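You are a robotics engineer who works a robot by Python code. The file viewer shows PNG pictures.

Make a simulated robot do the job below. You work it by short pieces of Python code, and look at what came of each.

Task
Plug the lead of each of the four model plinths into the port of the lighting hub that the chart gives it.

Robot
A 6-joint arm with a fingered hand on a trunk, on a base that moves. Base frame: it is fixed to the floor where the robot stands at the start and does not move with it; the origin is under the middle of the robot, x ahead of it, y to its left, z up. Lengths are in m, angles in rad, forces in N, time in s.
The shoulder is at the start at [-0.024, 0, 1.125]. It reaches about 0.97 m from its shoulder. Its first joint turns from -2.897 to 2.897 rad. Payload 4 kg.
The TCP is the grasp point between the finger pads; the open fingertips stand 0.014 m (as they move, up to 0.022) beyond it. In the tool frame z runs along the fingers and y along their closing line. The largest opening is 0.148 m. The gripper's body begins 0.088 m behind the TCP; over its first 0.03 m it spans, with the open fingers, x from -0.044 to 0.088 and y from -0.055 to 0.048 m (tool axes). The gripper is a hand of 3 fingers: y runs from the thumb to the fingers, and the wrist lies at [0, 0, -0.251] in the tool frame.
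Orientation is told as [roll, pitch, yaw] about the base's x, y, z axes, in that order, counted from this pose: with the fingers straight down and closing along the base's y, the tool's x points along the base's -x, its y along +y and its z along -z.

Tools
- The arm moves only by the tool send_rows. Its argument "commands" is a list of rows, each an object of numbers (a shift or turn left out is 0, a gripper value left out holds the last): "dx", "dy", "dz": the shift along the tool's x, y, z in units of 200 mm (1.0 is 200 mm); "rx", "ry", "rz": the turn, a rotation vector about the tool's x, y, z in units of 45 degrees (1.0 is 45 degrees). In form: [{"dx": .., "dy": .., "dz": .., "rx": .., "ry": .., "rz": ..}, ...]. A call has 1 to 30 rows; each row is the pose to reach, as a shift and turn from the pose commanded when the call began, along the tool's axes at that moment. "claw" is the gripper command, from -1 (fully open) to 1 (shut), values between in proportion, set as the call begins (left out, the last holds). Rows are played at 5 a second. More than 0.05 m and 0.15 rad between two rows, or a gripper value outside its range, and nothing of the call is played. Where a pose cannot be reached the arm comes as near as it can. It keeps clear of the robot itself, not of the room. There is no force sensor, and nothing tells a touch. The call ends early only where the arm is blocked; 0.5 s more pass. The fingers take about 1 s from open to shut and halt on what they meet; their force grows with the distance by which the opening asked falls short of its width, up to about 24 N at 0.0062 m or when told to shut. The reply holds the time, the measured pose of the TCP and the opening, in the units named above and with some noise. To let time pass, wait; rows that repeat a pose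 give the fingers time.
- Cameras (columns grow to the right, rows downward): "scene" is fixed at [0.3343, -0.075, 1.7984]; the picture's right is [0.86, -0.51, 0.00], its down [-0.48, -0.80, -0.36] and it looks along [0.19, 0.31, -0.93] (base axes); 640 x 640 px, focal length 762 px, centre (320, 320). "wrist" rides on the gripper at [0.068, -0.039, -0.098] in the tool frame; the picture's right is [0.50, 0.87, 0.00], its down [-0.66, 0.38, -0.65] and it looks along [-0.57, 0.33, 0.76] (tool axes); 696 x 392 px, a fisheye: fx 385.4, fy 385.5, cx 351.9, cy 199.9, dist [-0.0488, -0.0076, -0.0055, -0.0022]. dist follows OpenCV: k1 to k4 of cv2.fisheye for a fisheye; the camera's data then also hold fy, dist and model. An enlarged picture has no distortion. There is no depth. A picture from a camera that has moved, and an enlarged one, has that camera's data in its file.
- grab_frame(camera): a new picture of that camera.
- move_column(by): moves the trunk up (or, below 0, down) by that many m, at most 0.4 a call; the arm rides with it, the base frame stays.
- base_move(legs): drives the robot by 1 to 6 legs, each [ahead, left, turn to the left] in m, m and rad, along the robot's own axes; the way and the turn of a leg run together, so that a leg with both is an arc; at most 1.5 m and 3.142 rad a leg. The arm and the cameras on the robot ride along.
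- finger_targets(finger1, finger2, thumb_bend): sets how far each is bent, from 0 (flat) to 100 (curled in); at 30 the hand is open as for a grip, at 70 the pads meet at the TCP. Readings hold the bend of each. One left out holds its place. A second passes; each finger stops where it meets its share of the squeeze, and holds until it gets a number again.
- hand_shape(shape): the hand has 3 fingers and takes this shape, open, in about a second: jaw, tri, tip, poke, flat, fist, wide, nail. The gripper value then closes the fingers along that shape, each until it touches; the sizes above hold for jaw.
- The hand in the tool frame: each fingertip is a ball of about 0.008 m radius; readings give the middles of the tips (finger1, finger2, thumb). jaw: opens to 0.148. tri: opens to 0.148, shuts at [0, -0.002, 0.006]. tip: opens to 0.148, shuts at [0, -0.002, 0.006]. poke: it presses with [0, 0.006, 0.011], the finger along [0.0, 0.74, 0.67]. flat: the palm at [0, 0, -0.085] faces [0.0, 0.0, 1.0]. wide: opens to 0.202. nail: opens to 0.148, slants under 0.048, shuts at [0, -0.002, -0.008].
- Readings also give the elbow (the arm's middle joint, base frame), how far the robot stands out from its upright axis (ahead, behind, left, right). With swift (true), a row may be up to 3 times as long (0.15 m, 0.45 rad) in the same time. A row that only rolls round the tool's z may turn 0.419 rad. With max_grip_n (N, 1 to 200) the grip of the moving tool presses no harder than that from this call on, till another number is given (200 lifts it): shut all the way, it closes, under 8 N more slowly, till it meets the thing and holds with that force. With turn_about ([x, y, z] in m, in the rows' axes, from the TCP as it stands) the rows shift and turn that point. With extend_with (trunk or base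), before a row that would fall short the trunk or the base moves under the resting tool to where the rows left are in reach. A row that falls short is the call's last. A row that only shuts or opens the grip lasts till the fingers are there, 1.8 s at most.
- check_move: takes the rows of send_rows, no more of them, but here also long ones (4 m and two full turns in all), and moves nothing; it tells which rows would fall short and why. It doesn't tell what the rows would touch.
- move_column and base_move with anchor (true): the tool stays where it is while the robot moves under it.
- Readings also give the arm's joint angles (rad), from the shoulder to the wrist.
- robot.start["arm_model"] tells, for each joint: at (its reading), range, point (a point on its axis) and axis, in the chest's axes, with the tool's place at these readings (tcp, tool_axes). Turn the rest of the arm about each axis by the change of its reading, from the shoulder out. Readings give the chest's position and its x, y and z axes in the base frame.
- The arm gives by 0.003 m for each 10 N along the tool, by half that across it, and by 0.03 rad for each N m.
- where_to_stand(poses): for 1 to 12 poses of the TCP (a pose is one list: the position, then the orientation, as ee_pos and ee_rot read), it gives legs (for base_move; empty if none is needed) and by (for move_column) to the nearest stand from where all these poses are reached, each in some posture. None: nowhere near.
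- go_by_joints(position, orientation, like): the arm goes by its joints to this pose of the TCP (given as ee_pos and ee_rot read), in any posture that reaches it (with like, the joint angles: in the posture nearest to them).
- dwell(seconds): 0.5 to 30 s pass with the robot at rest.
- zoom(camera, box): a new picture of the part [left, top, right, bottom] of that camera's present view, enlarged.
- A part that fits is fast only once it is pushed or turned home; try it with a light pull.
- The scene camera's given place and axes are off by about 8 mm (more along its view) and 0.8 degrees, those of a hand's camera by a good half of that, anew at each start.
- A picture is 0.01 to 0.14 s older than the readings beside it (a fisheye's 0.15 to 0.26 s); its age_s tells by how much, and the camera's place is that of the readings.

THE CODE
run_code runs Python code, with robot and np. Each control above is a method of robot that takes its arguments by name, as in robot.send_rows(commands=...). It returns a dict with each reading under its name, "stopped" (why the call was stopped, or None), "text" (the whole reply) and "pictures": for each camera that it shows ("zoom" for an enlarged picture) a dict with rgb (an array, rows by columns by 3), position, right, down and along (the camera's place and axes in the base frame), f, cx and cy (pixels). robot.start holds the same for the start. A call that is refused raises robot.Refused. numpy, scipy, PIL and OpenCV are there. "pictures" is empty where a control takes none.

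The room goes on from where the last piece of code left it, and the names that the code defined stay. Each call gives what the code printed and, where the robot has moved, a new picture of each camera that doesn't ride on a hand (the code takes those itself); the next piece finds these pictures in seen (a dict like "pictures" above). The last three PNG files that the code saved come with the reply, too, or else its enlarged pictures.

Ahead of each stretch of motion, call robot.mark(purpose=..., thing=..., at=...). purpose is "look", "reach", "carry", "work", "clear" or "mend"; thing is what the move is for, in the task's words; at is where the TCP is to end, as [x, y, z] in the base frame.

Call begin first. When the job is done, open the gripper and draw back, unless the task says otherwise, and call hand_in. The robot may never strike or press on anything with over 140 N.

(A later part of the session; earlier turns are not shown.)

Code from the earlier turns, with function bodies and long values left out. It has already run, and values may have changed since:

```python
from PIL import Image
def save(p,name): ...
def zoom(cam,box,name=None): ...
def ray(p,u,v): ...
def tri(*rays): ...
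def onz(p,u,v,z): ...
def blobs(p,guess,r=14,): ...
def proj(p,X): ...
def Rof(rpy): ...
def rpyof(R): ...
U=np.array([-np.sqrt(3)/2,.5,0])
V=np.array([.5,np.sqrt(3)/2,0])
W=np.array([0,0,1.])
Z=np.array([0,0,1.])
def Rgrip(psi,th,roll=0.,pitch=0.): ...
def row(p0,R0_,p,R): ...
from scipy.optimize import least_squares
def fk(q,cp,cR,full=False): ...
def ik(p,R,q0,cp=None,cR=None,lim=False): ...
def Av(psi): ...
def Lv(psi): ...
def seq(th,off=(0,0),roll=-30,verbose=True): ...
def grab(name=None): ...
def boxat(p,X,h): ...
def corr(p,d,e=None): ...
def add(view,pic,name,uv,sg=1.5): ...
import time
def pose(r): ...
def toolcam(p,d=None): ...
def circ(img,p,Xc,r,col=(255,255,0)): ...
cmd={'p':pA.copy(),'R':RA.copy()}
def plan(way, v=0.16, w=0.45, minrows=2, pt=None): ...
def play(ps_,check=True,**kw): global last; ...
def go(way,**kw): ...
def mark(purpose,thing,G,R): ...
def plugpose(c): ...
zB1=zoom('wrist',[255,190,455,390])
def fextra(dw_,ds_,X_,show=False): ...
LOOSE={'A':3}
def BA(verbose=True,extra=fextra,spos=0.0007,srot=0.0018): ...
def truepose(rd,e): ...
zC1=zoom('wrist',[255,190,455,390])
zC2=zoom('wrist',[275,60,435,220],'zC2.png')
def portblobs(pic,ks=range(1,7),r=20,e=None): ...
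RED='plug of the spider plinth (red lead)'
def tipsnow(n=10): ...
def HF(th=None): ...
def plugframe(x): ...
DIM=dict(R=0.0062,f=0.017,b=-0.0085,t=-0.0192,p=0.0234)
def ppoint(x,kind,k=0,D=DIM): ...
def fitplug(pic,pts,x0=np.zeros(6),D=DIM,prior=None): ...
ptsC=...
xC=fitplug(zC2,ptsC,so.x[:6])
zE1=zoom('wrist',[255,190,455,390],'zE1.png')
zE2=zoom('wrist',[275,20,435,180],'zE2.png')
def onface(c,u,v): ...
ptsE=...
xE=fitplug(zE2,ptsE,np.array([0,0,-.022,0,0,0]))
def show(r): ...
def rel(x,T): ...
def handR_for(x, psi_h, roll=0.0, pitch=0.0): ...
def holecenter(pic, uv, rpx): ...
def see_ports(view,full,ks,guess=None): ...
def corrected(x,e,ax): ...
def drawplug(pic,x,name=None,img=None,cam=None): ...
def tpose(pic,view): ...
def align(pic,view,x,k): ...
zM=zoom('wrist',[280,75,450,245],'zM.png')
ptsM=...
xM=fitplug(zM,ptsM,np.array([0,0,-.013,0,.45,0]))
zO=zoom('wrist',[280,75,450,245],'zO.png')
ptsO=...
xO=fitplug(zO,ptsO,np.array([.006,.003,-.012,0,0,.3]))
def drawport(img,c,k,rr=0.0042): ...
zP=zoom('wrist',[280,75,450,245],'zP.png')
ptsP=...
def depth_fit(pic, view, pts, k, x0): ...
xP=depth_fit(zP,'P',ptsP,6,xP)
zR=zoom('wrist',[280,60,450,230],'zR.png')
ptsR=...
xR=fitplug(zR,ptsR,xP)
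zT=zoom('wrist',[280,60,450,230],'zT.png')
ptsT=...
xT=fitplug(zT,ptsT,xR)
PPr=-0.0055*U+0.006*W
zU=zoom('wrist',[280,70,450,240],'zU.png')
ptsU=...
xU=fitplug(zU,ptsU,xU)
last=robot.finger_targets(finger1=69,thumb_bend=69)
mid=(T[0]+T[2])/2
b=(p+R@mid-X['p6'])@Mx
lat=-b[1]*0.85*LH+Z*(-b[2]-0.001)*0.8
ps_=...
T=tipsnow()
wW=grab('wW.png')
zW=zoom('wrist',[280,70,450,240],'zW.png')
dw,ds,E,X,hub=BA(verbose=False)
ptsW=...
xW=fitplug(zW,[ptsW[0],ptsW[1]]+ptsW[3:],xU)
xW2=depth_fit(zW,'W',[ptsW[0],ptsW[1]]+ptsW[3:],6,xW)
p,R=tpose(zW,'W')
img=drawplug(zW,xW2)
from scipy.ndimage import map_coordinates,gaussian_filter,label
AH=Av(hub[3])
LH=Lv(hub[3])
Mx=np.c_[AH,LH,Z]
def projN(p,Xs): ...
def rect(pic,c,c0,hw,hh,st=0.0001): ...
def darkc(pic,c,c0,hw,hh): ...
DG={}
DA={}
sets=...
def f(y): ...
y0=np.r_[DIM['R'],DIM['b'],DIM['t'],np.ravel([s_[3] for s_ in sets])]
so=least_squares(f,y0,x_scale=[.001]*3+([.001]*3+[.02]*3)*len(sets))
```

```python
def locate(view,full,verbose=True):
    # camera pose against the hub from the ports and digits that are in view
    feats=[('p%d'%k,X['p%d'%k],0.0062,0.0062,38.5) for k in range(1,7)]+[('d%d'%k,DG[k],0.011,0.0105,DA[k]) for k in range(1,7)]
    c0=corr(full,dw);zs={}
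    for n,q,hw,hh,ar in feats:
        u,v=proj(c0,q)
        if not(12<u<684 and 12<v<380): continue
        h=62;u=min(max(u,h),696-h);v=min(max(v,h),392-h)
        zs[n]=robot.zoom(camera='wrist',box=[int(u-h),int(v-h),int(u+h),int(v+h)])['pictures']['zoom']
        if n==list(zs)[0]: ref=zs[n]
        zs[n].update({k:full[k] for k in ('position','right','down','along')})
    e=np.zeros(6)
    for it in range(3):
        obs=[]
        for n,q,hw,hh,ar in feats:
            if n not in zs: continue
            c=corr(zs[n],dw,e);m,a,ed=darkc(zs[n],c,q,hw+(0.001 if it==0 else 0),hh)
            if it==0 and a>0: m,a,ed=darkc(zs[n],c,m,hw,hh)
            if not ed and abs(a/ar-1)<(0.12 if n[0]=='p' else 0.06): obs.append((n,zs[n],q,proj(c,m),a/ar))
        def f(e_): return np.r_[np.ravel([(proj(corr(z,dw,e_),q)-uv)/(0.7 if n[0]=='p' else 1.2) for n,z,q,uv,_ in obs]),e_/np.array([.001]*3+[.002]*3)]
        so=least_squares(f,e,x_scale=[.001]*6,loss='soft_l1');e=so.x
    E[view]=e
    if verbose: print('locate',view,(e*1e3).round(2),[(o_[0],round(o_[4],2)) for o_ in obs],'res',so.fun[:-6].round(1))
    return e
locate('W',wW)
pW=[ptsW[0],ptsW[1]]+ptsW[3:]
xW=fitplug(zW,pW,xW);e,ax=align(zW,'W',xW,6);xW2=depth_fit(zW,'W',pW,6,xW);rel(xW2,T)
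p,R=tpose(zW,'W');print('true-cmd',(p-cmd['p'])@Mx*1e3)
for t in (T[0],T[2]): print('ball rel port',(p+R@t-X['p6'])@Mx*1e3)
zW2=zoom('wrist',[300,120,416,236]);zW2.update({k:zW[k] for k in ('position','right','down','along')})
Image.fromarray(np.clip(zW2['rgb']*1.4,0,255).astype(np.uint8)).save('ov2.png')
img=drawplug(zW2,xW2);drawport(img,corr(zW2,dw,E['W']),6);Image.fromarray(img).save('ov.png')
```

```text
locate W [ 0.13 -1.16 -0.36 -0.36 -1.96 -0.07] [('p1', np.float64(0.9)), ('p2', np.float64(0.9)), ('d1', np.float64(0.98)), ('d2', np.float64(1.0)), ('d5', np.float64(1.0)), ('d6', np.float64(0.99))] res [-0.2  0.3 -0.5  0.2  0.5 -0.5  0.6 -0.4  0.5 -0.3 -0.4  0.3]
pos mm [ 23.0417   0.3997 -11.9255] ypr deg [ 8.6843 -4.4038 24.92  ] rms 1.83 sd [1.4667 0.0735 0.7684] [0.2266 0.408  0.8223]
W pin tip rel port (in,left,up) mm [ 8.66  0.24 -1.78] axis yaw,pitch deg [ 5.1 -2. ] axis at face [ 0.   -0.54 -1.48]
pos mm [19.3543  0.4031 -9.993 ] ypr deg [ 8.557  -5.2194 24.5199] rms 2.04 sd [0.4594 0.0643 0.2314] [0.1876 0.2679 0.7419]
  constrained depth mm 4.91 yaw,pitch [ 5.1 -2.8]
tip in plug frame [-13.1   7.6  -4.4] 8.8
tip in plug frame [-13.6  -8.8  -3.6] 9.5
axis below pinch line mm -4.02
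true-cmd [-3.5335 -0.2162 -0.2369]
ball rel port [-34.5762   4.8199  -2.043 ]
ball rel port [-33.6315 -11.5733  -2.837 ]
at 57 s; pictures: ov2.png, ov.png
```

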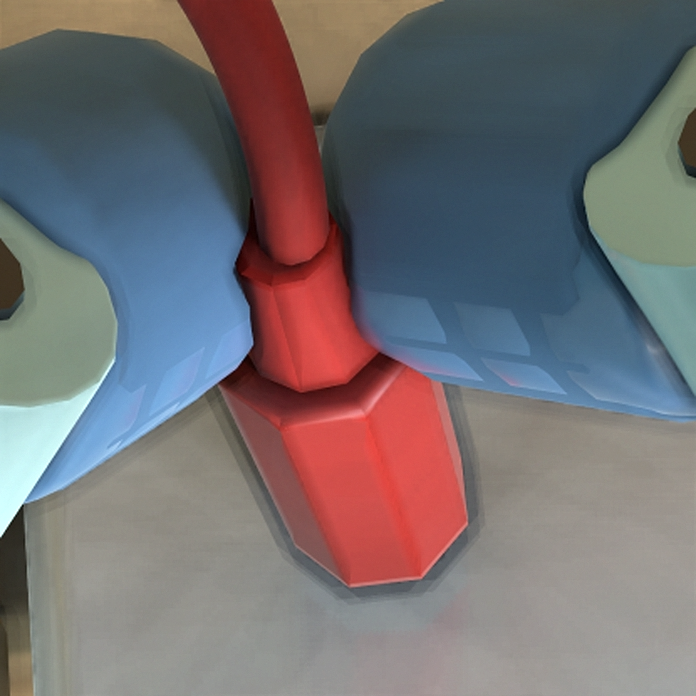

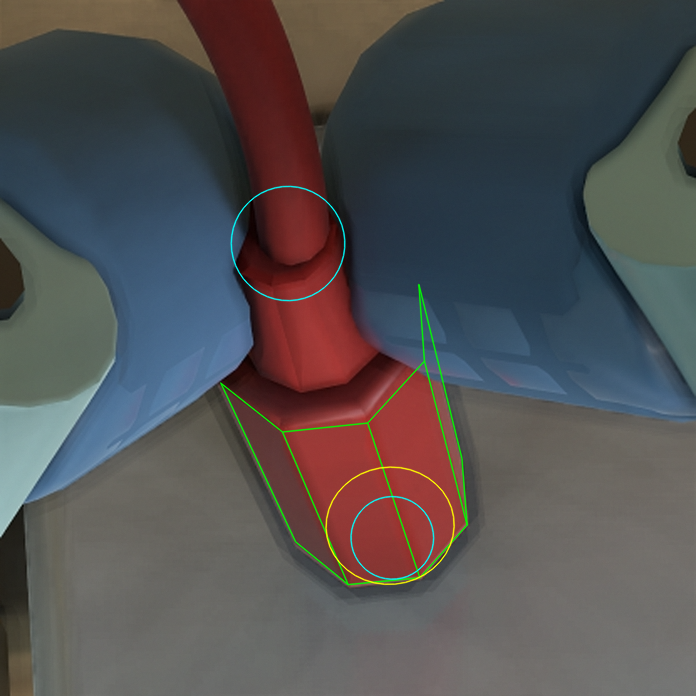

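```python
robot.mark(purpose='mend',thing=RED,at=[float(v) for v in cmd['p']-AH*0.005])
ps_=[(cmd['p']-AH*d+LH*l,cmd['R'].copy()) for d,l in ((0.0015,0.0005),(0.0035,0.0015),(0.0048,0.0022),(0.005,0.0025))]
play(ps_,max_grip_n=12);show(last)
last=robot.finger_targets(finger1=65.5,thumb_bend=65.5);show(last);time.sleep(1.0)
T=tipsnow();print(T@np.c_[U,V,W]*1e3)
wX=grab();locate('X',wX);zX=zoom('wrist',[280,70,450,240],'zX.png');zX.update({k:wX[k] for k in ('position','right','down','along')})
p,R=tpose(zX,'X');print('true-cmd',(p-cmd['p'])@Mx*1e3)
for t in (T[0],T[2],PPr): print('rel port',(p+R@t-X['p6'])@Mx*1e3)
```

```text
rows 4 stopped None t 58.2 | meas-cmd mm [0.8801 0.037  1.85  ] mrad [-1.9313  0.1158  0.8474]
  pinch [0.6256 0.2458 0.8471] q [-0.246, 0.974, 0.0, 1.159, -2.632, -0.712, 0.983] tips [[0.0106, 0.0045, 0.0068], [-0.0963, 0.056, -0.0136], [0.0001, -0.0132, 0.0061]] [68.0, 3.0, 68.0] chest [-0.0536, 0.0003, 1.1298]
t 58.2 meas-cmd [0.8801 0.037  1.85  ] [-1.9313  0.1158  0.8474] bend [68.0, 3.0, 68.0] width 0.0048
[[-6.9, 9.2, 6.8], [-6.7, -11.4, 6.1]]
t 59.1 meas-cmd [ 1.0801 -0.063   1.65  ] [-1.9312  0.1177 -1.1526] bend [65.0, 3.0, 64.0] width 0.0146
[[-9.1, 14.7, 5.6], [-9.2, -15.7, 5.9]]
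[[ -9.1339  14.5293   6.0763]
 [110.9759   0.5689 -12.9718]
 [ -9.1153 -15.5546   6.1087]]
locate X [-0.57  1.61  0.95  0.99 -1.14  0.26] [('p1', np.float64(0.91)), ('p2', np.float64(0.91)), ('p5', np.float64(0.88)), ('d1', np.float64(1.0)), ('d2', np.float64(1.01)), ('d5', np.float64(0.99)), ('d6', np.float64(1.0))] res [-0.3  0.4 -0.3  0.2 -0.9  0.1  0.6 -0.3  0.9 -0.2  1.  -0.3  0.4 -0. ]
true-cmd [ 0.4634 -0.1558 -0.0279]
rel port [-35.6556  15.9871  -1.2728]
rel port [-37.6289 -13.8651  -4.4345]
rel port [-33.3467   1.1891  -1.2625]
at 59 s; pictures: scene, zX.png
```

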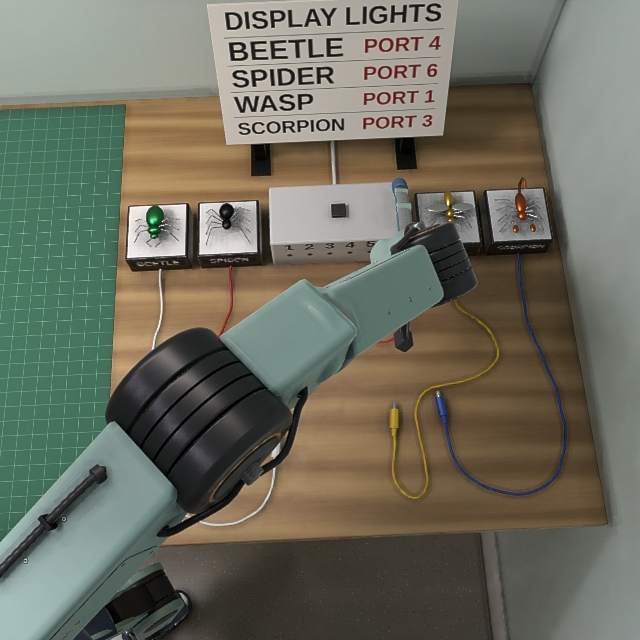

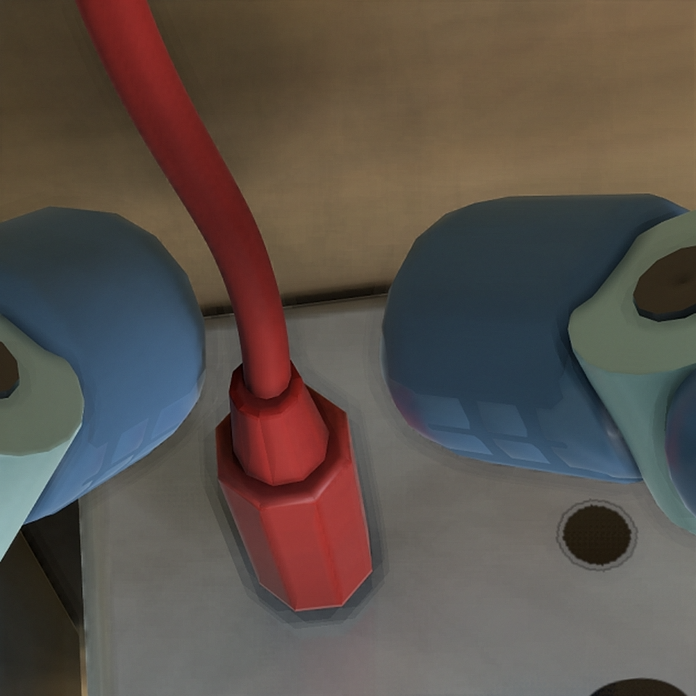

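```python
ptsX=[('b',0,(320,501)),('b',-1,(263,507)),('b',1,(352,462)),('b',-2,(219,478)),('b',2,(346,410)),('b',-3,(217,427)),('f',0,(341,606)),('f',-1,(294,610)),('f',1,(372,572)),('f',-2,(260,582)),('t',0,(263,386))]
xX=fitplug(zX,ptsX,xW2);e,ax=align(zX,'X',xX,6);xX2=depth_fit(zX,'X',ptsX,6,xX)
rel(xX2,np.array([PPr+V*0.0095,PPr,PPr-V*0.0095]))
img=drawplug(zX,xX2);drawport(img,corr(zX,dw,E['X']),6);drawport(img,corr(zX,dw,E['X']),5);Image.fromarray(img).save('ov.png')
```

```text
pos mm [ 20.4716  -1.1823 -10.1017] ypr deg [ 6.1783 -4.5714 26.8715] rms 1.54 sd [0.8224 0.0452 0.4378] [0.1944 0.2897 0.4988]
X pin tip rel port (in,left,up) mm [ 5.03  0.07 -0.02] axis yaw,pitch deg [ 2.6 -2.1] axis at face [ 0.   -0.16  0.17]
pos mm [ 20.7624  -1.1671 -10.2639] ypr deg [ 6.2764 -4.5358 26.7407] rms 1.51 sd [0.4132 0.0419 0.2097] [0.1734 0.2546 0.4823]
  constrained depth mm 5.32 yaw,pitch [ 2.7 -2.1]
tip in plug frame [-11.8  12.   -2.7] 12.3
tip in plug frame [-13.8  -6.8  -2.9] 7.4
axis below pinch line mm -2.82
at 59 s; pictures: ov.png
```

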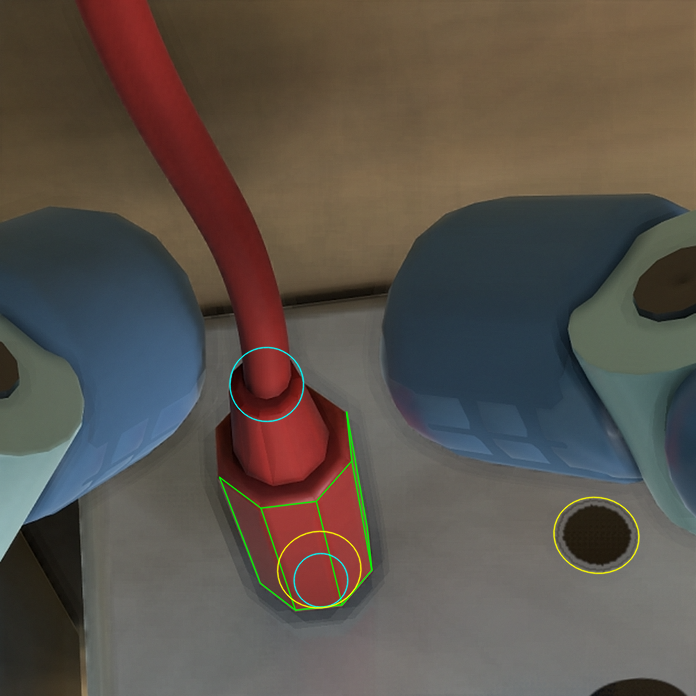

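```python
def look(view,box=[280,70,450,240],name=None):
    global T
    w_=grab();locate(view,w_,verbose=False);z=zoom('wrist',box,name or 'z%s.png'%view);z.update({k:w_[k] for k in ('position','right','down','along')})
    T=tipsnow();return w_,z
def balls(z,view,k):
    p,R=tpose(z,view);B=np.array([(p+R@t-X['p%d'%k])@Mx for t in (T[0],T[2])])
    print('true-cmd',((p-cmd['p'])@Mx*1e3).round(2),'balls rel port',(B*1e3).round(1).tolist(),'mid',(B.mean(0)*1e3).round(2));return B.mean(0)
d=Mx@np.array([-0.0018,-0.0019,0.0020])
robot.mark(purpose='mend',thing=RED,at=[float(v) for v in cmd['p']+d])
play([(cmd['p']+d*f,cmd['R'].copy()) for f in (0.5,1.0)],check=False)
last=robot.finger_targets(finger1=68.7,thumb_bend=68.7);show(last);time.sleep(1.0)
wY,zY=look('Y');b=balls(zY,'Y',6)
```

```text
rows 2 stopped None t 59.8 | meas-cmd mm [-0.156   0.1171 -0.45  ] mrad [-1.9312  0.1177 -1.1526]
  pinch [0.6254 0.2434 0.8468] q [-0.243, 0.972, 0.0, 1.159, -2.632, -0.717, 0.979] tips [[0.0152, 0.0082, 0.0056], [-0.0963, 0.056, -0.0136], [-0.0001, -0.0179, 0.0063]] [65.0, 3.0, 64.0] chest [-0.0535, 0.0002, 1.1298]
t 61.1 meas-cmd [-0.156   0.0171 -0.55  ] [-1.9312  0.1177 -1.1526] bend [67.0, 3.0, 68.0] width 0.0053
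[[-7.0, 10.5, 6.1], [-5.5, -8.7, 4.7]]
true-cmd [ 0.37 -0.04 -0.62] balls rel port [[-35.6, 10.2, 0.7], [-36.5, -10.1, -0.0]] mid [-36.07   0.02   0.36]
at 61 s; pictures: scene, zY.png
```

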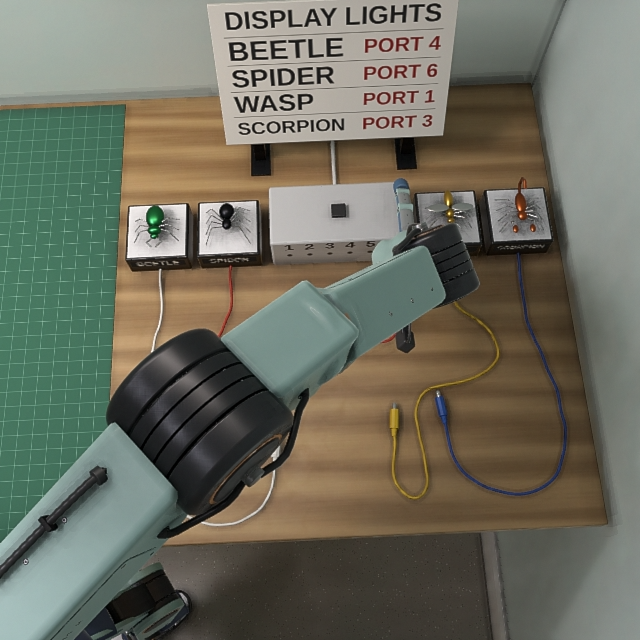

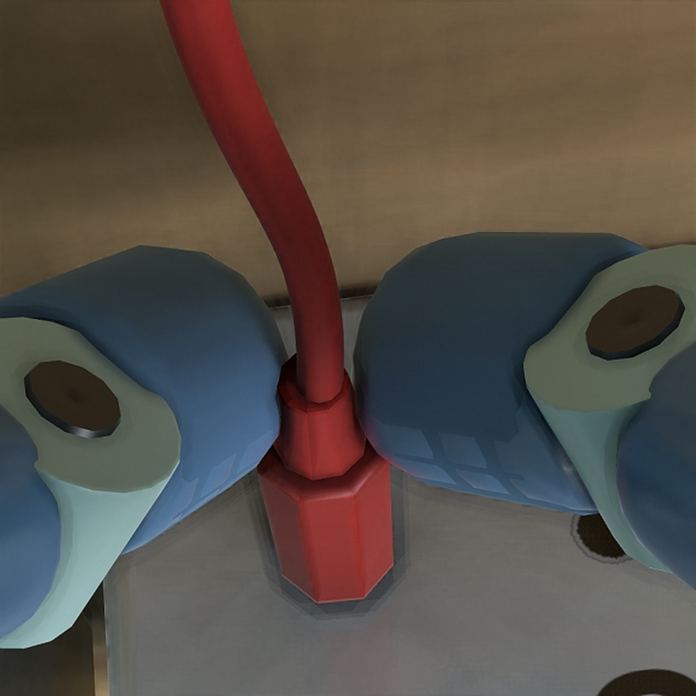

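```python
lat=-Z*0.0007
robot.mark(purpose='work',thing=RED+' into port 6',at=[float(v) for v in cmd['p']+AH*0.010+lat])
ps_=[(cmd['p']+AH*d+lat*f,cmd['R'].copy()) for d,f in ((0.001,.6),(0.0025,1),(0.0045,1),(0.0065,1),(0.0085,1),(0.010,1),(0.010,1),(0.010,1))]
play(ps_);show(last);time.sleep(0.5)
wZ,zZ=look('Z');b=balls(zZ,'Z',6)
```

```text
rows 8 stopped None t 62.8 | meas-cmd mm [-0.6383 -2.219   0.45  ] mrad [-2.2844  3.2454  0.1417]
  pinch [0.6296 0.2499 0.847 ] q [-0.251, 0.988, 0.0, 1.124, -2.646, -0.73, 1.005] tips [[0.0125, 0.0061, 0.0072], [-0.0963, 0.056, -0.0136], [-0.0003, -0.0128, 0.0048]] [66.0, 3.0, 66.0] chest [-0.0535, -0.0, 1.1298]
t 62.8 meas-cmd [-0.6383 -2.219   0.45  ] [-2.2844  3.2454  0.1417] bend [66.0, 3.0, 66.0] width 0.0082
[[-7.8, 11.5, 7.2], [-6.1, -11.2, 4.8]]
true-cmd [-1.25  0.52  0.13] balls rel port [[-28.3, 12.1, -0.7], [-29.2, -11.1, -0.6]] mid [-28.76   0.5   -0.64]
at 63 s; pictures: scene, zZ.png
```

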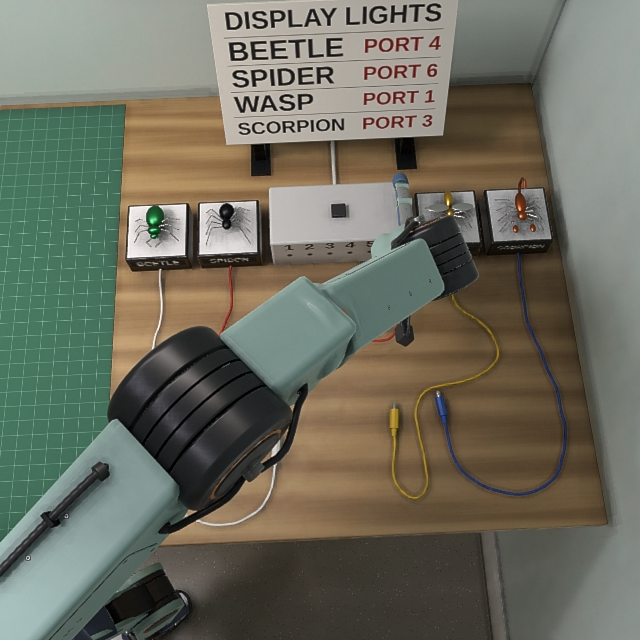

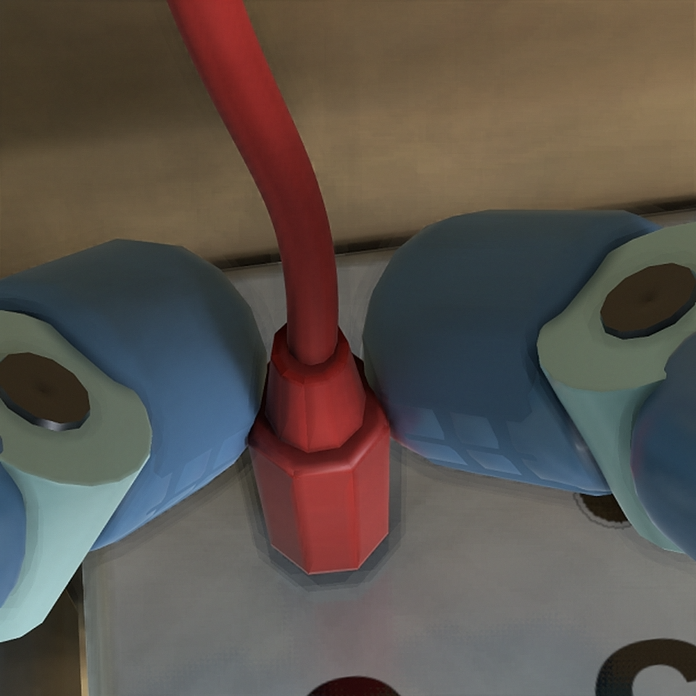

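```python
ptsZ=[('b',0,(351,470)),('b',-1,(294,475)),('b',1,(389,433)),('b',-2,(250,446)),('f',0,(358,569)),('f',-1,(309,573)),('f',1,(389,534)),('f',-2,(272,546)),('t',0,(310,347))]
xZ=fitplug(zZ,ptsZ,xX2);e,ax=align(zZ,'Z',xZ,6);xZ2=depth_fit(zZ,'Z',ptsZ,6,xZ);rel(xZ2,T)
img=drawplug(zZ,xZ2);drawport(img,corr(zZ,dw,E['Z']),6);drawport(img,corr(zZ,dw,E['Z']),5);Image.fromarray(img).save('ov.png')
```

```text
pos mm [ 14.7784   1.0595 -10.4132] ypr deg [ 3.1277 -7.7118 26.6797] rms 1.59 sd [0.9902 0.0574 0.5466] [0.1847 0.2993 0.6043]
Z pin tip rel port (in,left,up) mm [ 5.91  0.26 -0.37] axis yaw,pitch deg [-0.2 -5.6] axis at face [0.   0.28 0.21]
pos mm [ 15.2598   1.0331 -10.6778] ypr deg [ 3.0109 -7.6098 26.9781] rms 1.61 sd [0.4572 0.0512 0.2412] [0.1675 0.2487 0.5775]
  constrained depth mm 6.41 yaw,pitch [-0.3 -5.5]
tip in plug frame [-8.9 11.3 -4.7] 12.2
tip in plug frame [ -9.7 -11.7  -2.2] 11.9
axis below pinch line mm -3.45
at 63 s; pictures: ov.png
```

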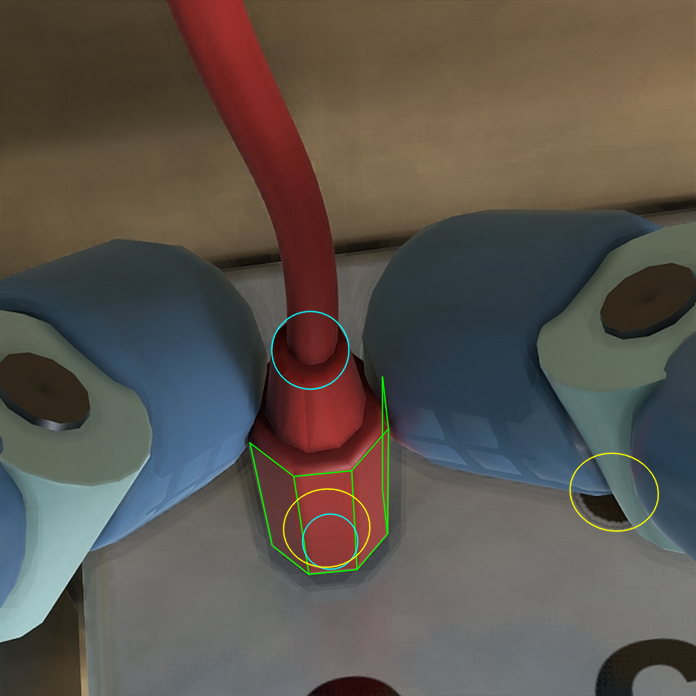

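```python
robot.mark(purpose='mend',thing=RED,at=[float(v) for v in cmd['p']-AH*0.008+Z*0.002])
play([(cmd['p']-AH*d,cmd['R'].copy()) for d in (0.001,0.002)],check=False)
last=robot.finger_targets(finger1=64.5,thumb_bend=64.5);show(last)
d=Mx@np.array([-0.0062,-0.0006,0.0022])
play([(cmd['p']+d*f,cmd['R'].copy()) for f in (0.3,0.75,1.0,1.0,1.0)],check=False,max_grip_n=21);time.sleep(0.5)
wa,za_=look('a');b=balls(za_,'a',6)
p,R=tpose(za_,'a');print('shut point',(p+R@PPr-X['p6'])@Mx*1e3)
```

```text
rows 2 stopped None t 63.5 | meas-cmd mm [ 0.8982 -0.1517  0.45  ] mrad [-1.0583  0.5078 -0.8595]
  pinch [0.6302 0.2502 0.847 ] q [-0.251, 0.986, 0.0, 1.129, -2.642, -0.726, 1.0] tips [[0.0133, 0.0071, 0.007], [-0.0963, 0.056, -0.0136], [-0.0003, -0.0128, 0.0048]] [66.0, 3.0, 66.0] chest [-0.0534, 0.0002, 1.1298]
t 64.3 meas-cmd [ 0.6982 -0.3517  0.65  ] [-1.0583  0.5078 -0.8595] bend [64.0, 3.0, 63.0] width 0.0178
[[-10.7, 16.5, 6.6], [-9.7, -16.2, 4.7]]
rows 5 stopped None t 65.4 | meas-cmd mm [-0.3289 -1.2924  0.75  ] mrad [-1.0583  0.5078 -0.8595]
  pinch [0.6266 0.2433 0.8495] q [-0.243, 0.97, 0.0, 1.155, -2.634, -0.719, 0.983] tips [[0.0175, 0.0089, 0.0066], [-0.0963, 0.056, -0.0136], [0.0002, -0.0194, 0.0059]] [64.0, 3.0, 64.0] chest [-0.0535, 0.0002, 1.1298]
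true-cmd [-0.57  0.47 -0.22] balls rel port [[-37.7, 16.2, 1.7], [-39.3, -16.4, -1.3]] mid [-38.48  -0.09   0.2 ]
shut point [-34.3786  -0.6818   2.0437]
at 65 s; pictures: scene, za.png
```

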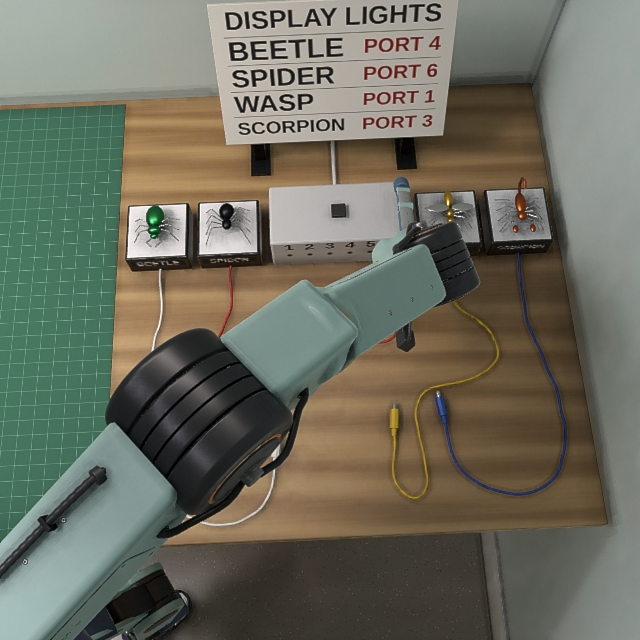

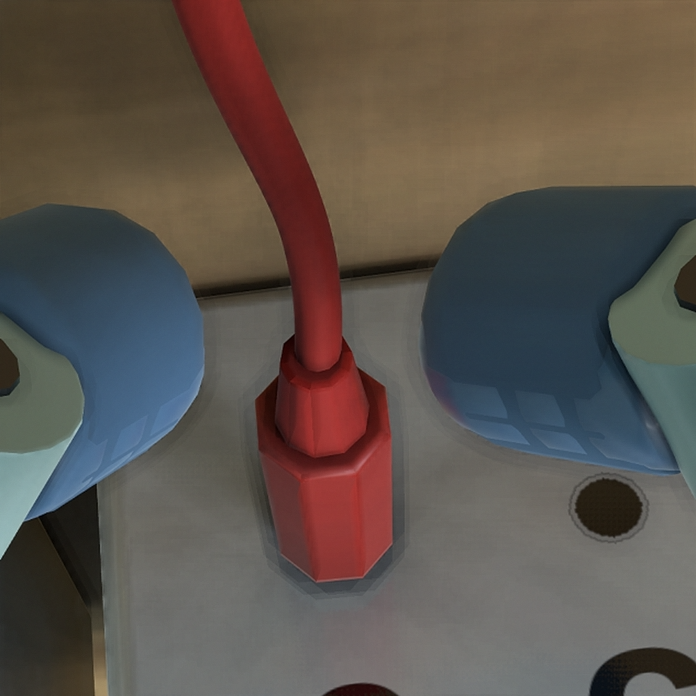

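```python
ptsa=[('b',0,(357,474)),('b',-1,(302,480)),('b',1,(392,436)),('b',-2,(259,451)),('b',2,(386,386)),('b',-3,(256,402)),('f',0,(364,577)),('f',-1,(316,581)),('f',1,(394,542)),('f',-2,(281,554)),('t',0,(317,358))]
xa=fitplug(za_,ptsa,xZ2);e,ax=align(za_,'a',xa,6);xa2=depth_fit(za_,'a',ptsa,6,xa)
rel(xa2,np.array([PPr+V*0.0095,PPr,PPr-V*0.0095]))
```

```text
pos mm [ 20.3603   1.7052 -12.7869] ypr deg [ 3.4343 -5.9551 27.3988] rms 0.76 sd [0.8321 0.0492 0.4628] [0.1916 0.2896 0.502 ]
a pin tip rel port (in,left,up) mm [4.17 0.12 0.17] axis yaw,pitch deg [-0.1 -3.8] axis at face [0.   0.13 0.45]
pos mm [ 21.2928   1.7117 -13.3122] ypr deg [ 3.3799 -5.7749 27.5014] rms 0.86 sd [0.4251 0.0436 0.2249] [0.17   0.2591 0.4873]
  constrained depth mm 5.12 yaw,pitch [-0.2 -3.6]
tip in plug frame [-13.3   8.6  -0.1] 8.6
tip in plug frame [-14.4 -10.4  -0.2] 10.4
axis below pinch line mm -0.12
at 65 s; pictures: none, as the robot has not moved
```

```python
last=robot.finger_targets(finger1=70,thumb_bend=70);show(last)
d=Mx@np.array([0.0012,0.0,-0.0016])
play([(cmd['p']+d*f,cmd['R'].copy()) for f in (0.0,0.5,1.0,1.0,1.0)],check=False);show(last);time.sleep(0.5)
wb,zb_=look('b');b=balls(zb_,'b',6)
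```

```text
t 66.6 meas-cmd [-1.4289 -3.5924 -0.05  ] [-1.0042  2.7229  1.4334] bend [67.0, 3.0, 70.0] width 0.0028
[[-5.2, 11.0, 8.0], [-4.2, -6.1, 6.4]]
rows 5 stopped None t 67.7 | meas-cmd mm [-0.4908 -2.2528  0.35  ] mrad [-1.4131  3.6355  1.4333]
  pinch [0.627  0.2434 0.8475] q [-0.243, 0.976, 0.0, 1.15, -2.637, -0.724, 0.984] tips [[0.01, 0.0069, 0.008], [-0.0963, 0.056, -0.0136], [0.0001, -0.0063, 0.005]] [67.0, 3.0, 69.0] chest [-0.0546, -0.0005, 1.1293]
t 67.7 meas-cmd [-0.4908 -2.2528  0.35  ] [-1.4131  3.6355  1.4333] bend [67.0, 3.0, 69.0] width 0.0027
[[-5.2, 11.0, 8.0], [-3.2, -5.4, 5.0]]
true-cmd [-2.83  0.51  0.09] balls rel port [[-33.7, 10.6, 0.3], [-34.6, -6.6, 1.8]] mid [-34.16   2.     1.03]
at 68 s; pictures: scene, zb.png
```

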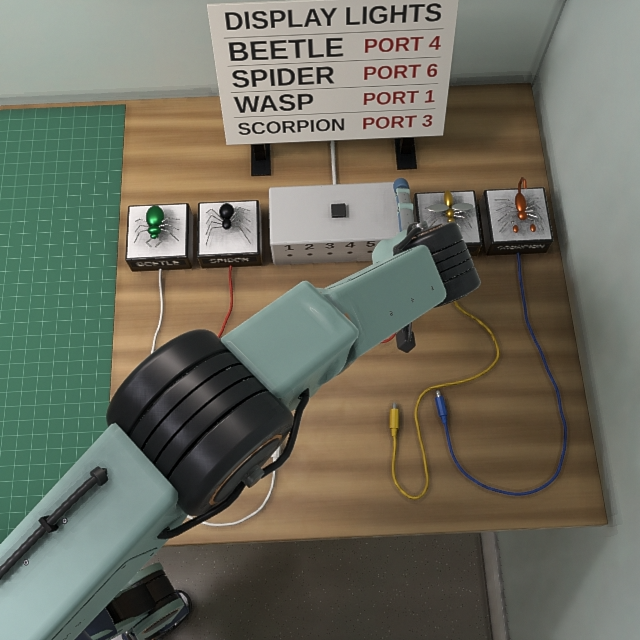

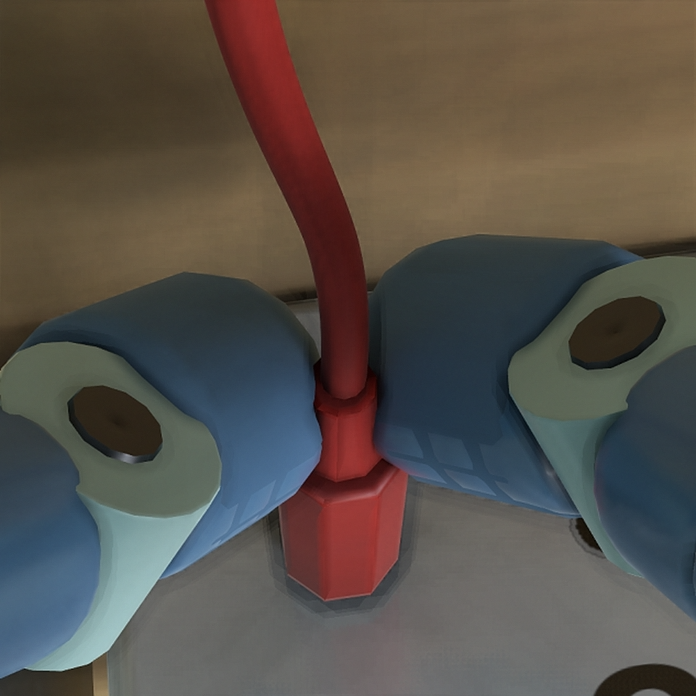

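```python
ptsb=[('b',0,(377,494)),('b',-1,(326,508)),('b',-2,(281,486)),('f',0,(372,593)),('f',-1,(327,600)),('f',1,(399,557)),('f',-2,(288,577)),('t',0,(346,386))]
xb=fitplug(zb_,ptsb,xa2);e,ax=align(zb_,'b',xb,6);xb2=depth_fit(zb_,'b',ptsb,6,xb);rel(xb2,T)
img=drawplug(zb_,xb2);drawport(img,corr(zb_,dw,E['b']),6);Image.fromarray(img).save('ov.png')
```

```text
pos mm [ 22.2483   2.7827 -11.5192] ypr deg [ 0.85   -6.4262 33.8522] rms 2.45 sd [1.2951 0.0743 0.6785] [0.1962 0.3451 0.7217]
b pin tip rel port (in,left,up) mm [ 4.93 -0.09 -0.15] axis yaw,pitch deg [-2.5 -4.8] axis at face [0.   0.13 0.26]
pos mm [ 22.8623   2.7757 -11.8439] ypr deg [ 0.7805 -6.3094 34.0668] rms 2.34 sd [0.4893 0.0598 0.2443] [0.1767 0.2668 0.6825]
  constrained depth mm 5.56 yaw,pitch [-2.6 -4.6]
tip in plug frame [-14.    8.7  -3.5] 9.3
tip in plug frame [-14.2  -8.4  -0.2] 8.4
axis below pinch line mm -1.76
at 68 s; pictures: ov.png
```

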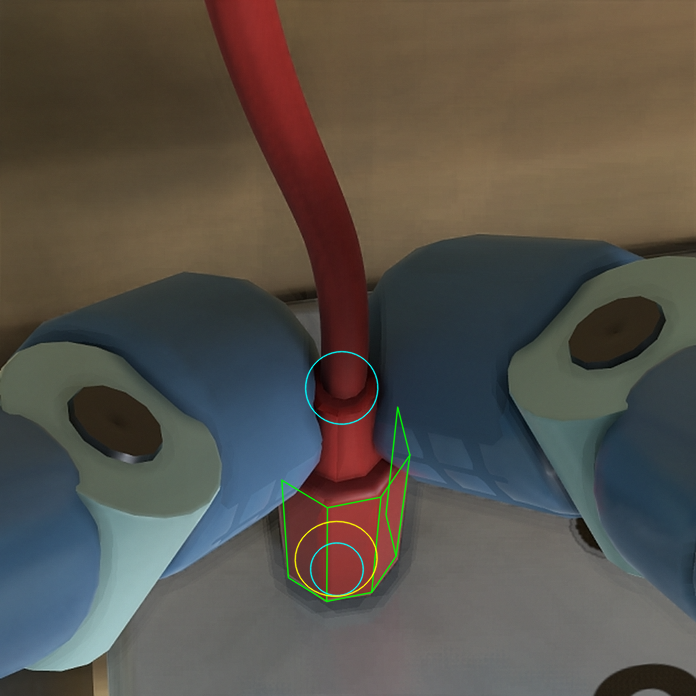

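```python
lat=Mx@np.array([0,-0.0016,-0.0030])
robot.mark(purpose='work',thing=RED+' into port 6',at=[float(v) for v in cmd['p']+AH*0.003+lat])
ps_=[(cmd['p']+AH*d+lat*f,cmd['R'].copy()) for d,f in ((-0.0005,.4),(-0.0005,.8),(0.0,1),(0.0015,1),(0.003,1),(0.003,1),(0.003,1))]
play(ps_,check=False);show(last);time.sleep(0.5)
wc,zc_=look('c');b=balls(zc_,'c',6)
```

```text
rows 7 stopped None t 69.6 | meas-cmd mm [-1.8093 -3.3544 -0.95  ] mrad [-1.4131  3.6355  1.4333]
  pinch [0.6285 0.2442 0.8432] q [-0.244, 0.988, 0.0, 1.133, -2.642, -0.726, 0.99] tips [[0.01, 0.0039, 0.0069], [-0.0963, 0.056, -0.0136], [-0.0001, -0.0105, 0.0076]] [68.0, 3.0, 70.0] chest [-0.0547, -0.0005, 1.1293]
t 69.6 meas-cmd [-1.8093 -3.3544 -0.95  ] [-1.4131  3.6355  1.4333] bend [68.0, 3.0, 70.0] width 0.0035
[[-6.7, 8.4, 6.9], [-5.2, -9.1, 7.6]]
true-cmd [-3.04  0.75 -0.43] balls rel port [[-31.9, 8.5, -2.7], [-32.5, -9.6, -3.2]] mid [-32.18  -0.51  -2.95]
at 70 s; pictures: scene, zc.png
```

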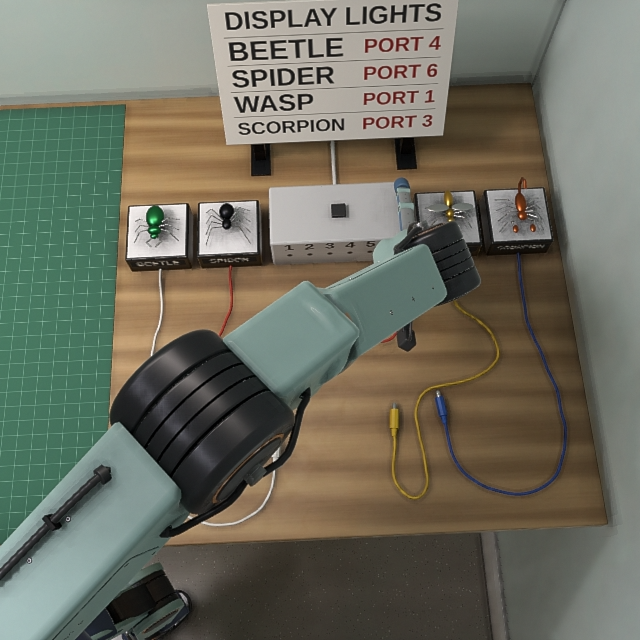

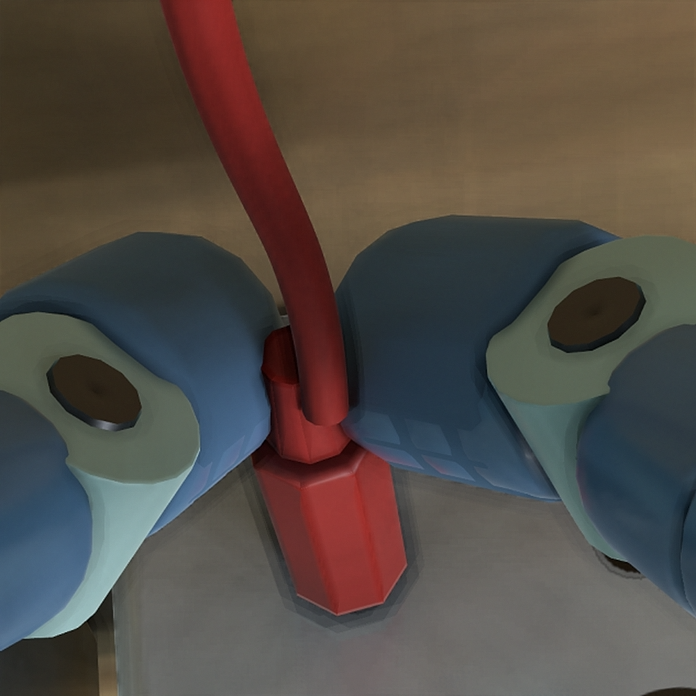

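```python
last=robot.dwell(seconds=0.5);show(last);time.sleep(0.3)
wd,zd_=look('d');b=balls(zd_,'d',6)
```

```text
t 70.3 meas-cmd [-1.7093 -3.0544 -0.95  ] [-2.6971  4.1555  2.142 ] bend [67.0, 3.0, 69.0] width 0.0026
[[-6.8, 9.5, 7.3], [-4.1, -8.3, 5.1]]
true-cmd [-2.52  0.83 -0.16] balls rel port [[-30.9, 9.3, -2.1], [-31.5, -8.7, -2.6]] mid [-31.17   0.34  -2.33]
at 70 s; pictures: scene, zd.png
```

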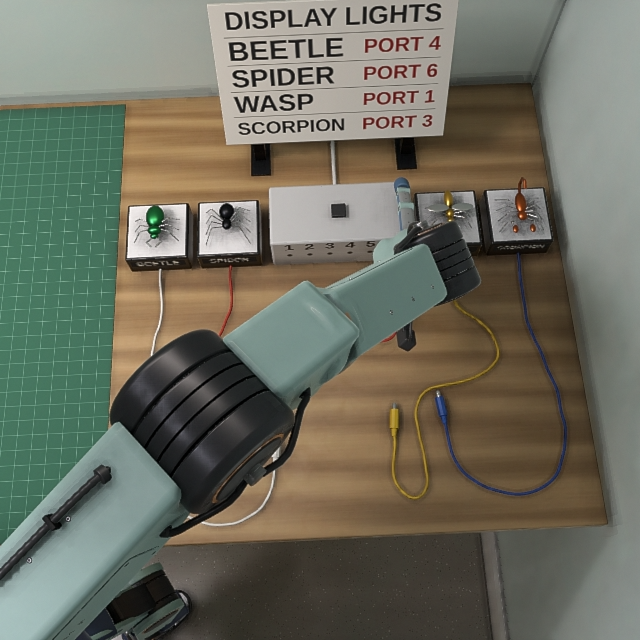

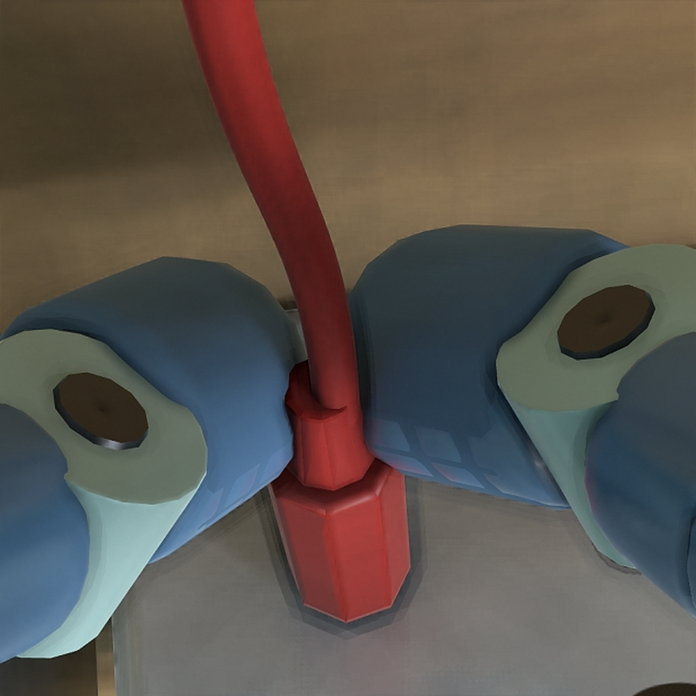

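```python
ptsd=[('b',0,(379,499)),('b',-1,(329,515)),('b',-2,(281,496)),('f',0,(390,607)),('f',-1,(346,622)),('f',1,(411,568)),('f',-2,(305,603)),('t',0,(317,389))]
xd=fitplug(zd_,ptsd,xb2);e,ax=align(zd_,'d',xd,6);xd2=depth_fit(zd_,'d',ptsd,6,xd);rel(xd2,T)
ptsc=[('b',0,(357,476)),('b',-1,(301,488)),('b',-2,(254,466)),('f',0,(383,603)),('f',-1,(337,615)),('f',1,(407,565)),('f',-2,(297,594)),('t',0,(292,355))]
xc=fitplug(zc_,ptsc,xb2);e,ax=align(zc_,'c',xc,6);xc2=depth_fit(zc_,'c',ptsc,6,xc)
img=drawplug(zd_,xd2);drawport(img,corr(zd_,dw,E['d']),6);Image.fromarray(img).save('ov.png')
```

```text
pos mm [ 23.259    2.6984 -10.7631] ypr deg [ 5.4537 -2.8832 41.0304] rms 1.51 sd [1.291  0.0764 0.6626] [0.2066 0.3754 0.7341]
d pin tip rel port (in,left,up) mm [ 9.32  0.29 -0.82] axis yaw,pitch deg [ 1.7 -0.7] axis at face [ 0.    0.01 -0.7 ]
pos mm [21.661   2.6446 -9.9369] ypr deg [ 5.3649 -3.2233 41.0853] rms 1.5 sd [0.4273 0.0596 0.208 ] [0.1796 0.2642 0.681 ]
  constrained depth mm 7.69 yaw,pitch [ 1.7 -1.1]
tip in plug frame [-12.5   9.9  -3.6] 10.5
tip in plug frame [-13.6  -8.   -2.3] 8.4
axis below pinch line mm -2.88
pos mm [ 19.2428   1.4861 -10.4073] ypr deg [ 7.9792  0.1458 35.4106] rms 0.91 sd [1.1823 0.0674 0.6244] [0.2134 0.4068 0.7309]
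c pin tip rel port (in,left,up) mm [4.63 0.24 0.47] axis yaw,pitch deg [3.9 2.5] axis at face [ 0.   -0.08  0.27]
pos mm [ 19.7727   1.5111 -10.692 ] ypr deg [ 8.0665  0.2715 35.2644] rms 0.9 sd [0.3862 0.059  0.1938] [0.1801 0.2799 0.6887]
  constrained depth mm 5.16 yaw,pitch [4.  2.7]
at 70 s; pictures: ov.png
```

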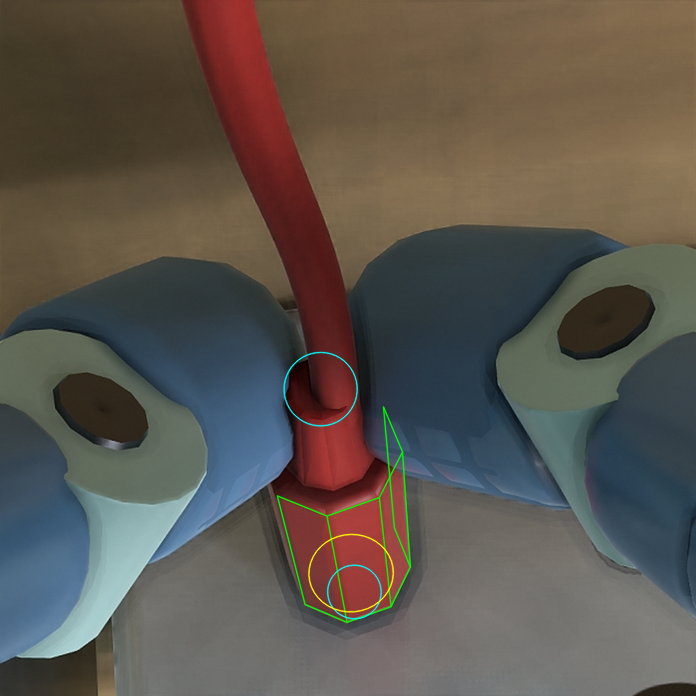

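```python
lat=Mx@np.array([0,0,0.0004])
robot.mark(purpose='work',thing=RED+' into port 6',at=[float(v) for v in cmd['p']+AH*0.0025+lat])
ps_=[(cmd['p']+AH*d+lat,cmd['R'].copy()) for d in (0.001,0.002,0.0025,0.0025,0.0025,0.0025)]
play(ps_,check=False);show(last);time.sleep(0.5)
we,ze_=look('e');b=balls(ze_,'e',6)
```

```text
rows 6 stopped None t 71.7 | meas-cmd mm [-0.7799 -3.9634 -0.85  ] mrad [-2.6971  4.1555  2.142 ]
  pinch [0.6307 0.2458 0.8437] q [-0.246, 0.993, 0.0, 1.122, -2.646, -0.731, 0.997] tips [[0.0102, 0.0067, 0.0069], [-0.0963, 0.056, -0.0136], [0.0004, -0.0066, 0.0065]] [67.0, 3.0, 70.0] chest [-0.0547, -0.0006, 1.1293]
t 71.7 meas-cmd [-0.7799 -3.9634 -0.85  ] [-2.6971  4.1555  2.142 ] bend [67.0, 3.0, 70.0] width 0.002
[[-5.5, 10.9, 6.9], [-3.6, -5.5, 6.5]]
true-cmd [-3.66  0.51 -0.45] balls rel port [[-29.6, 9.1, -2.1], [-29.6, -8.3, -2.3]] mid [-29.57   0.41  -2.16]
at 72 s; pictures: scene, ze.png
```

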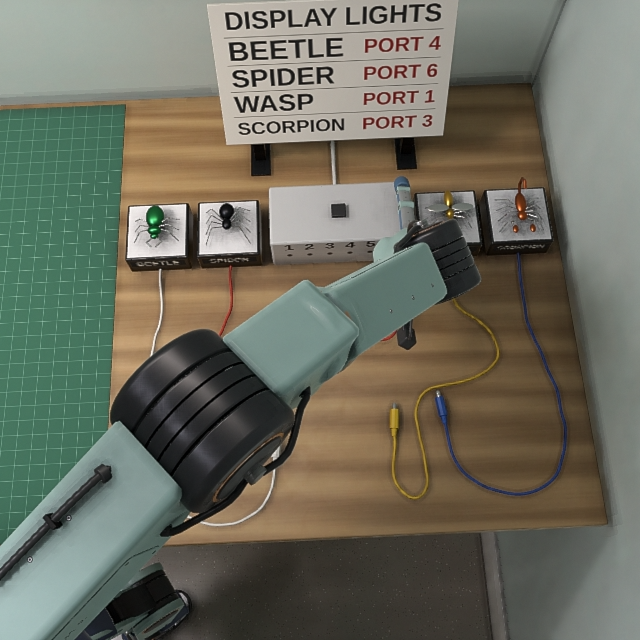

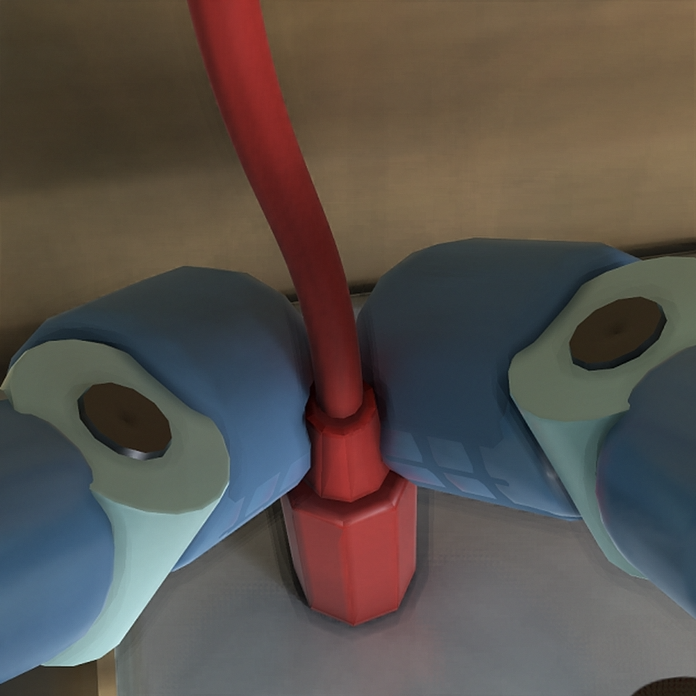

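```python
ptse=[('b',0,(395,509)),('b',-1,(345,527)),('b',-2,(295,511)),('f',0,(398,609)),('f',-1,(356,625)),('f',1,(416,570)),('f',-2,(311,608)),('t',0,(342,407))]
xe=fitplug(ze_,ptse,xd2);e,ax=align(ze_,'e',xe,6);xe2=depth_fit(ze_,'e',ptse,6,xe);rel(xe2,T)
robot.mark(purpose='work',thing='light pull on '+RED,at=[float(v) for v in cmd['p']-AH*0.006])
ps_=[(cmd['p']-AH*d,cmd['R'].copy()) for d in (0.0015,0.0035,0.005,0.006,0.006,0.006)]
play(ps_,check=False);show(last);time.sleep(0.5)
wf,zf_=look('f');b=balls(zf_,'f',6)
```

```text
pos mm [ 23.9179   3.7505 -10.2424] ypr deg [ 3.79   -4.7056 42.9222] rms 0.9 sd [1.3155 0.0843 0.6658] [0.2007 0.3523 0.7265]
e pin tip rel port (in,left,up) mm [11.36  0.31 -0.99] axis yaw,pitch deg [ 0.3 -2.8] axis at face [ 0.    0.25 -0.44]
pos mm [22.8179  3.6703 -9.6774] ypr deg [ 3.6644 -4.9025 43.2433] rms 1.02 sd [0.4443 0.0603 0.213 ] [0.1819 0.2555 0.6805]
  constrained depth mm 10.24 yaw,pitch [ 0.2 -3. ]
tip in plug frame [-13.9   8.6  -4.5] 9.7
tip in plug frame [-14.   -8.7  -2.9] 9.1
axis below pinch line mm -3.67
rows 6 stopped None t 73.0 | meas-cmd mm [-1.2705  0.9382 -0.15  ] mrad [-1.0042  2.7229  1.4334]
  pinch [0.6274 0.2454 0.8444] q [-0.243, 0.983, 0.0, 1.145, -2.634, -0.717, 0.981] tips [[0.0076, 0.0096, 0.0068], [-0.0963, 0.056, -0.0136], [-0.0004, -0.0067, 0.0059]] [68.0, 3.0, 70.0] chest [-0.0536, 0.0003, 1.1293]
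t 73.0 meas-cmd [-1.2705  0.9382 -0.15  ] [-1.0042  2.7229  1.4334] bend [68.0, 3.0, 70.0] width 0.0019
[[-1.8, 12.1, 6.8], [-3.0, -6.0, 5.9]]
true-cmd [-0.06  1.63 -1.29] balls rel port [[-29.4, 10.5, -1.7], [-31.4, -6.3, -2.9]] mid [-30.4    2.11  -2.32]
at 73 s; pictures: scene, zf.png
```

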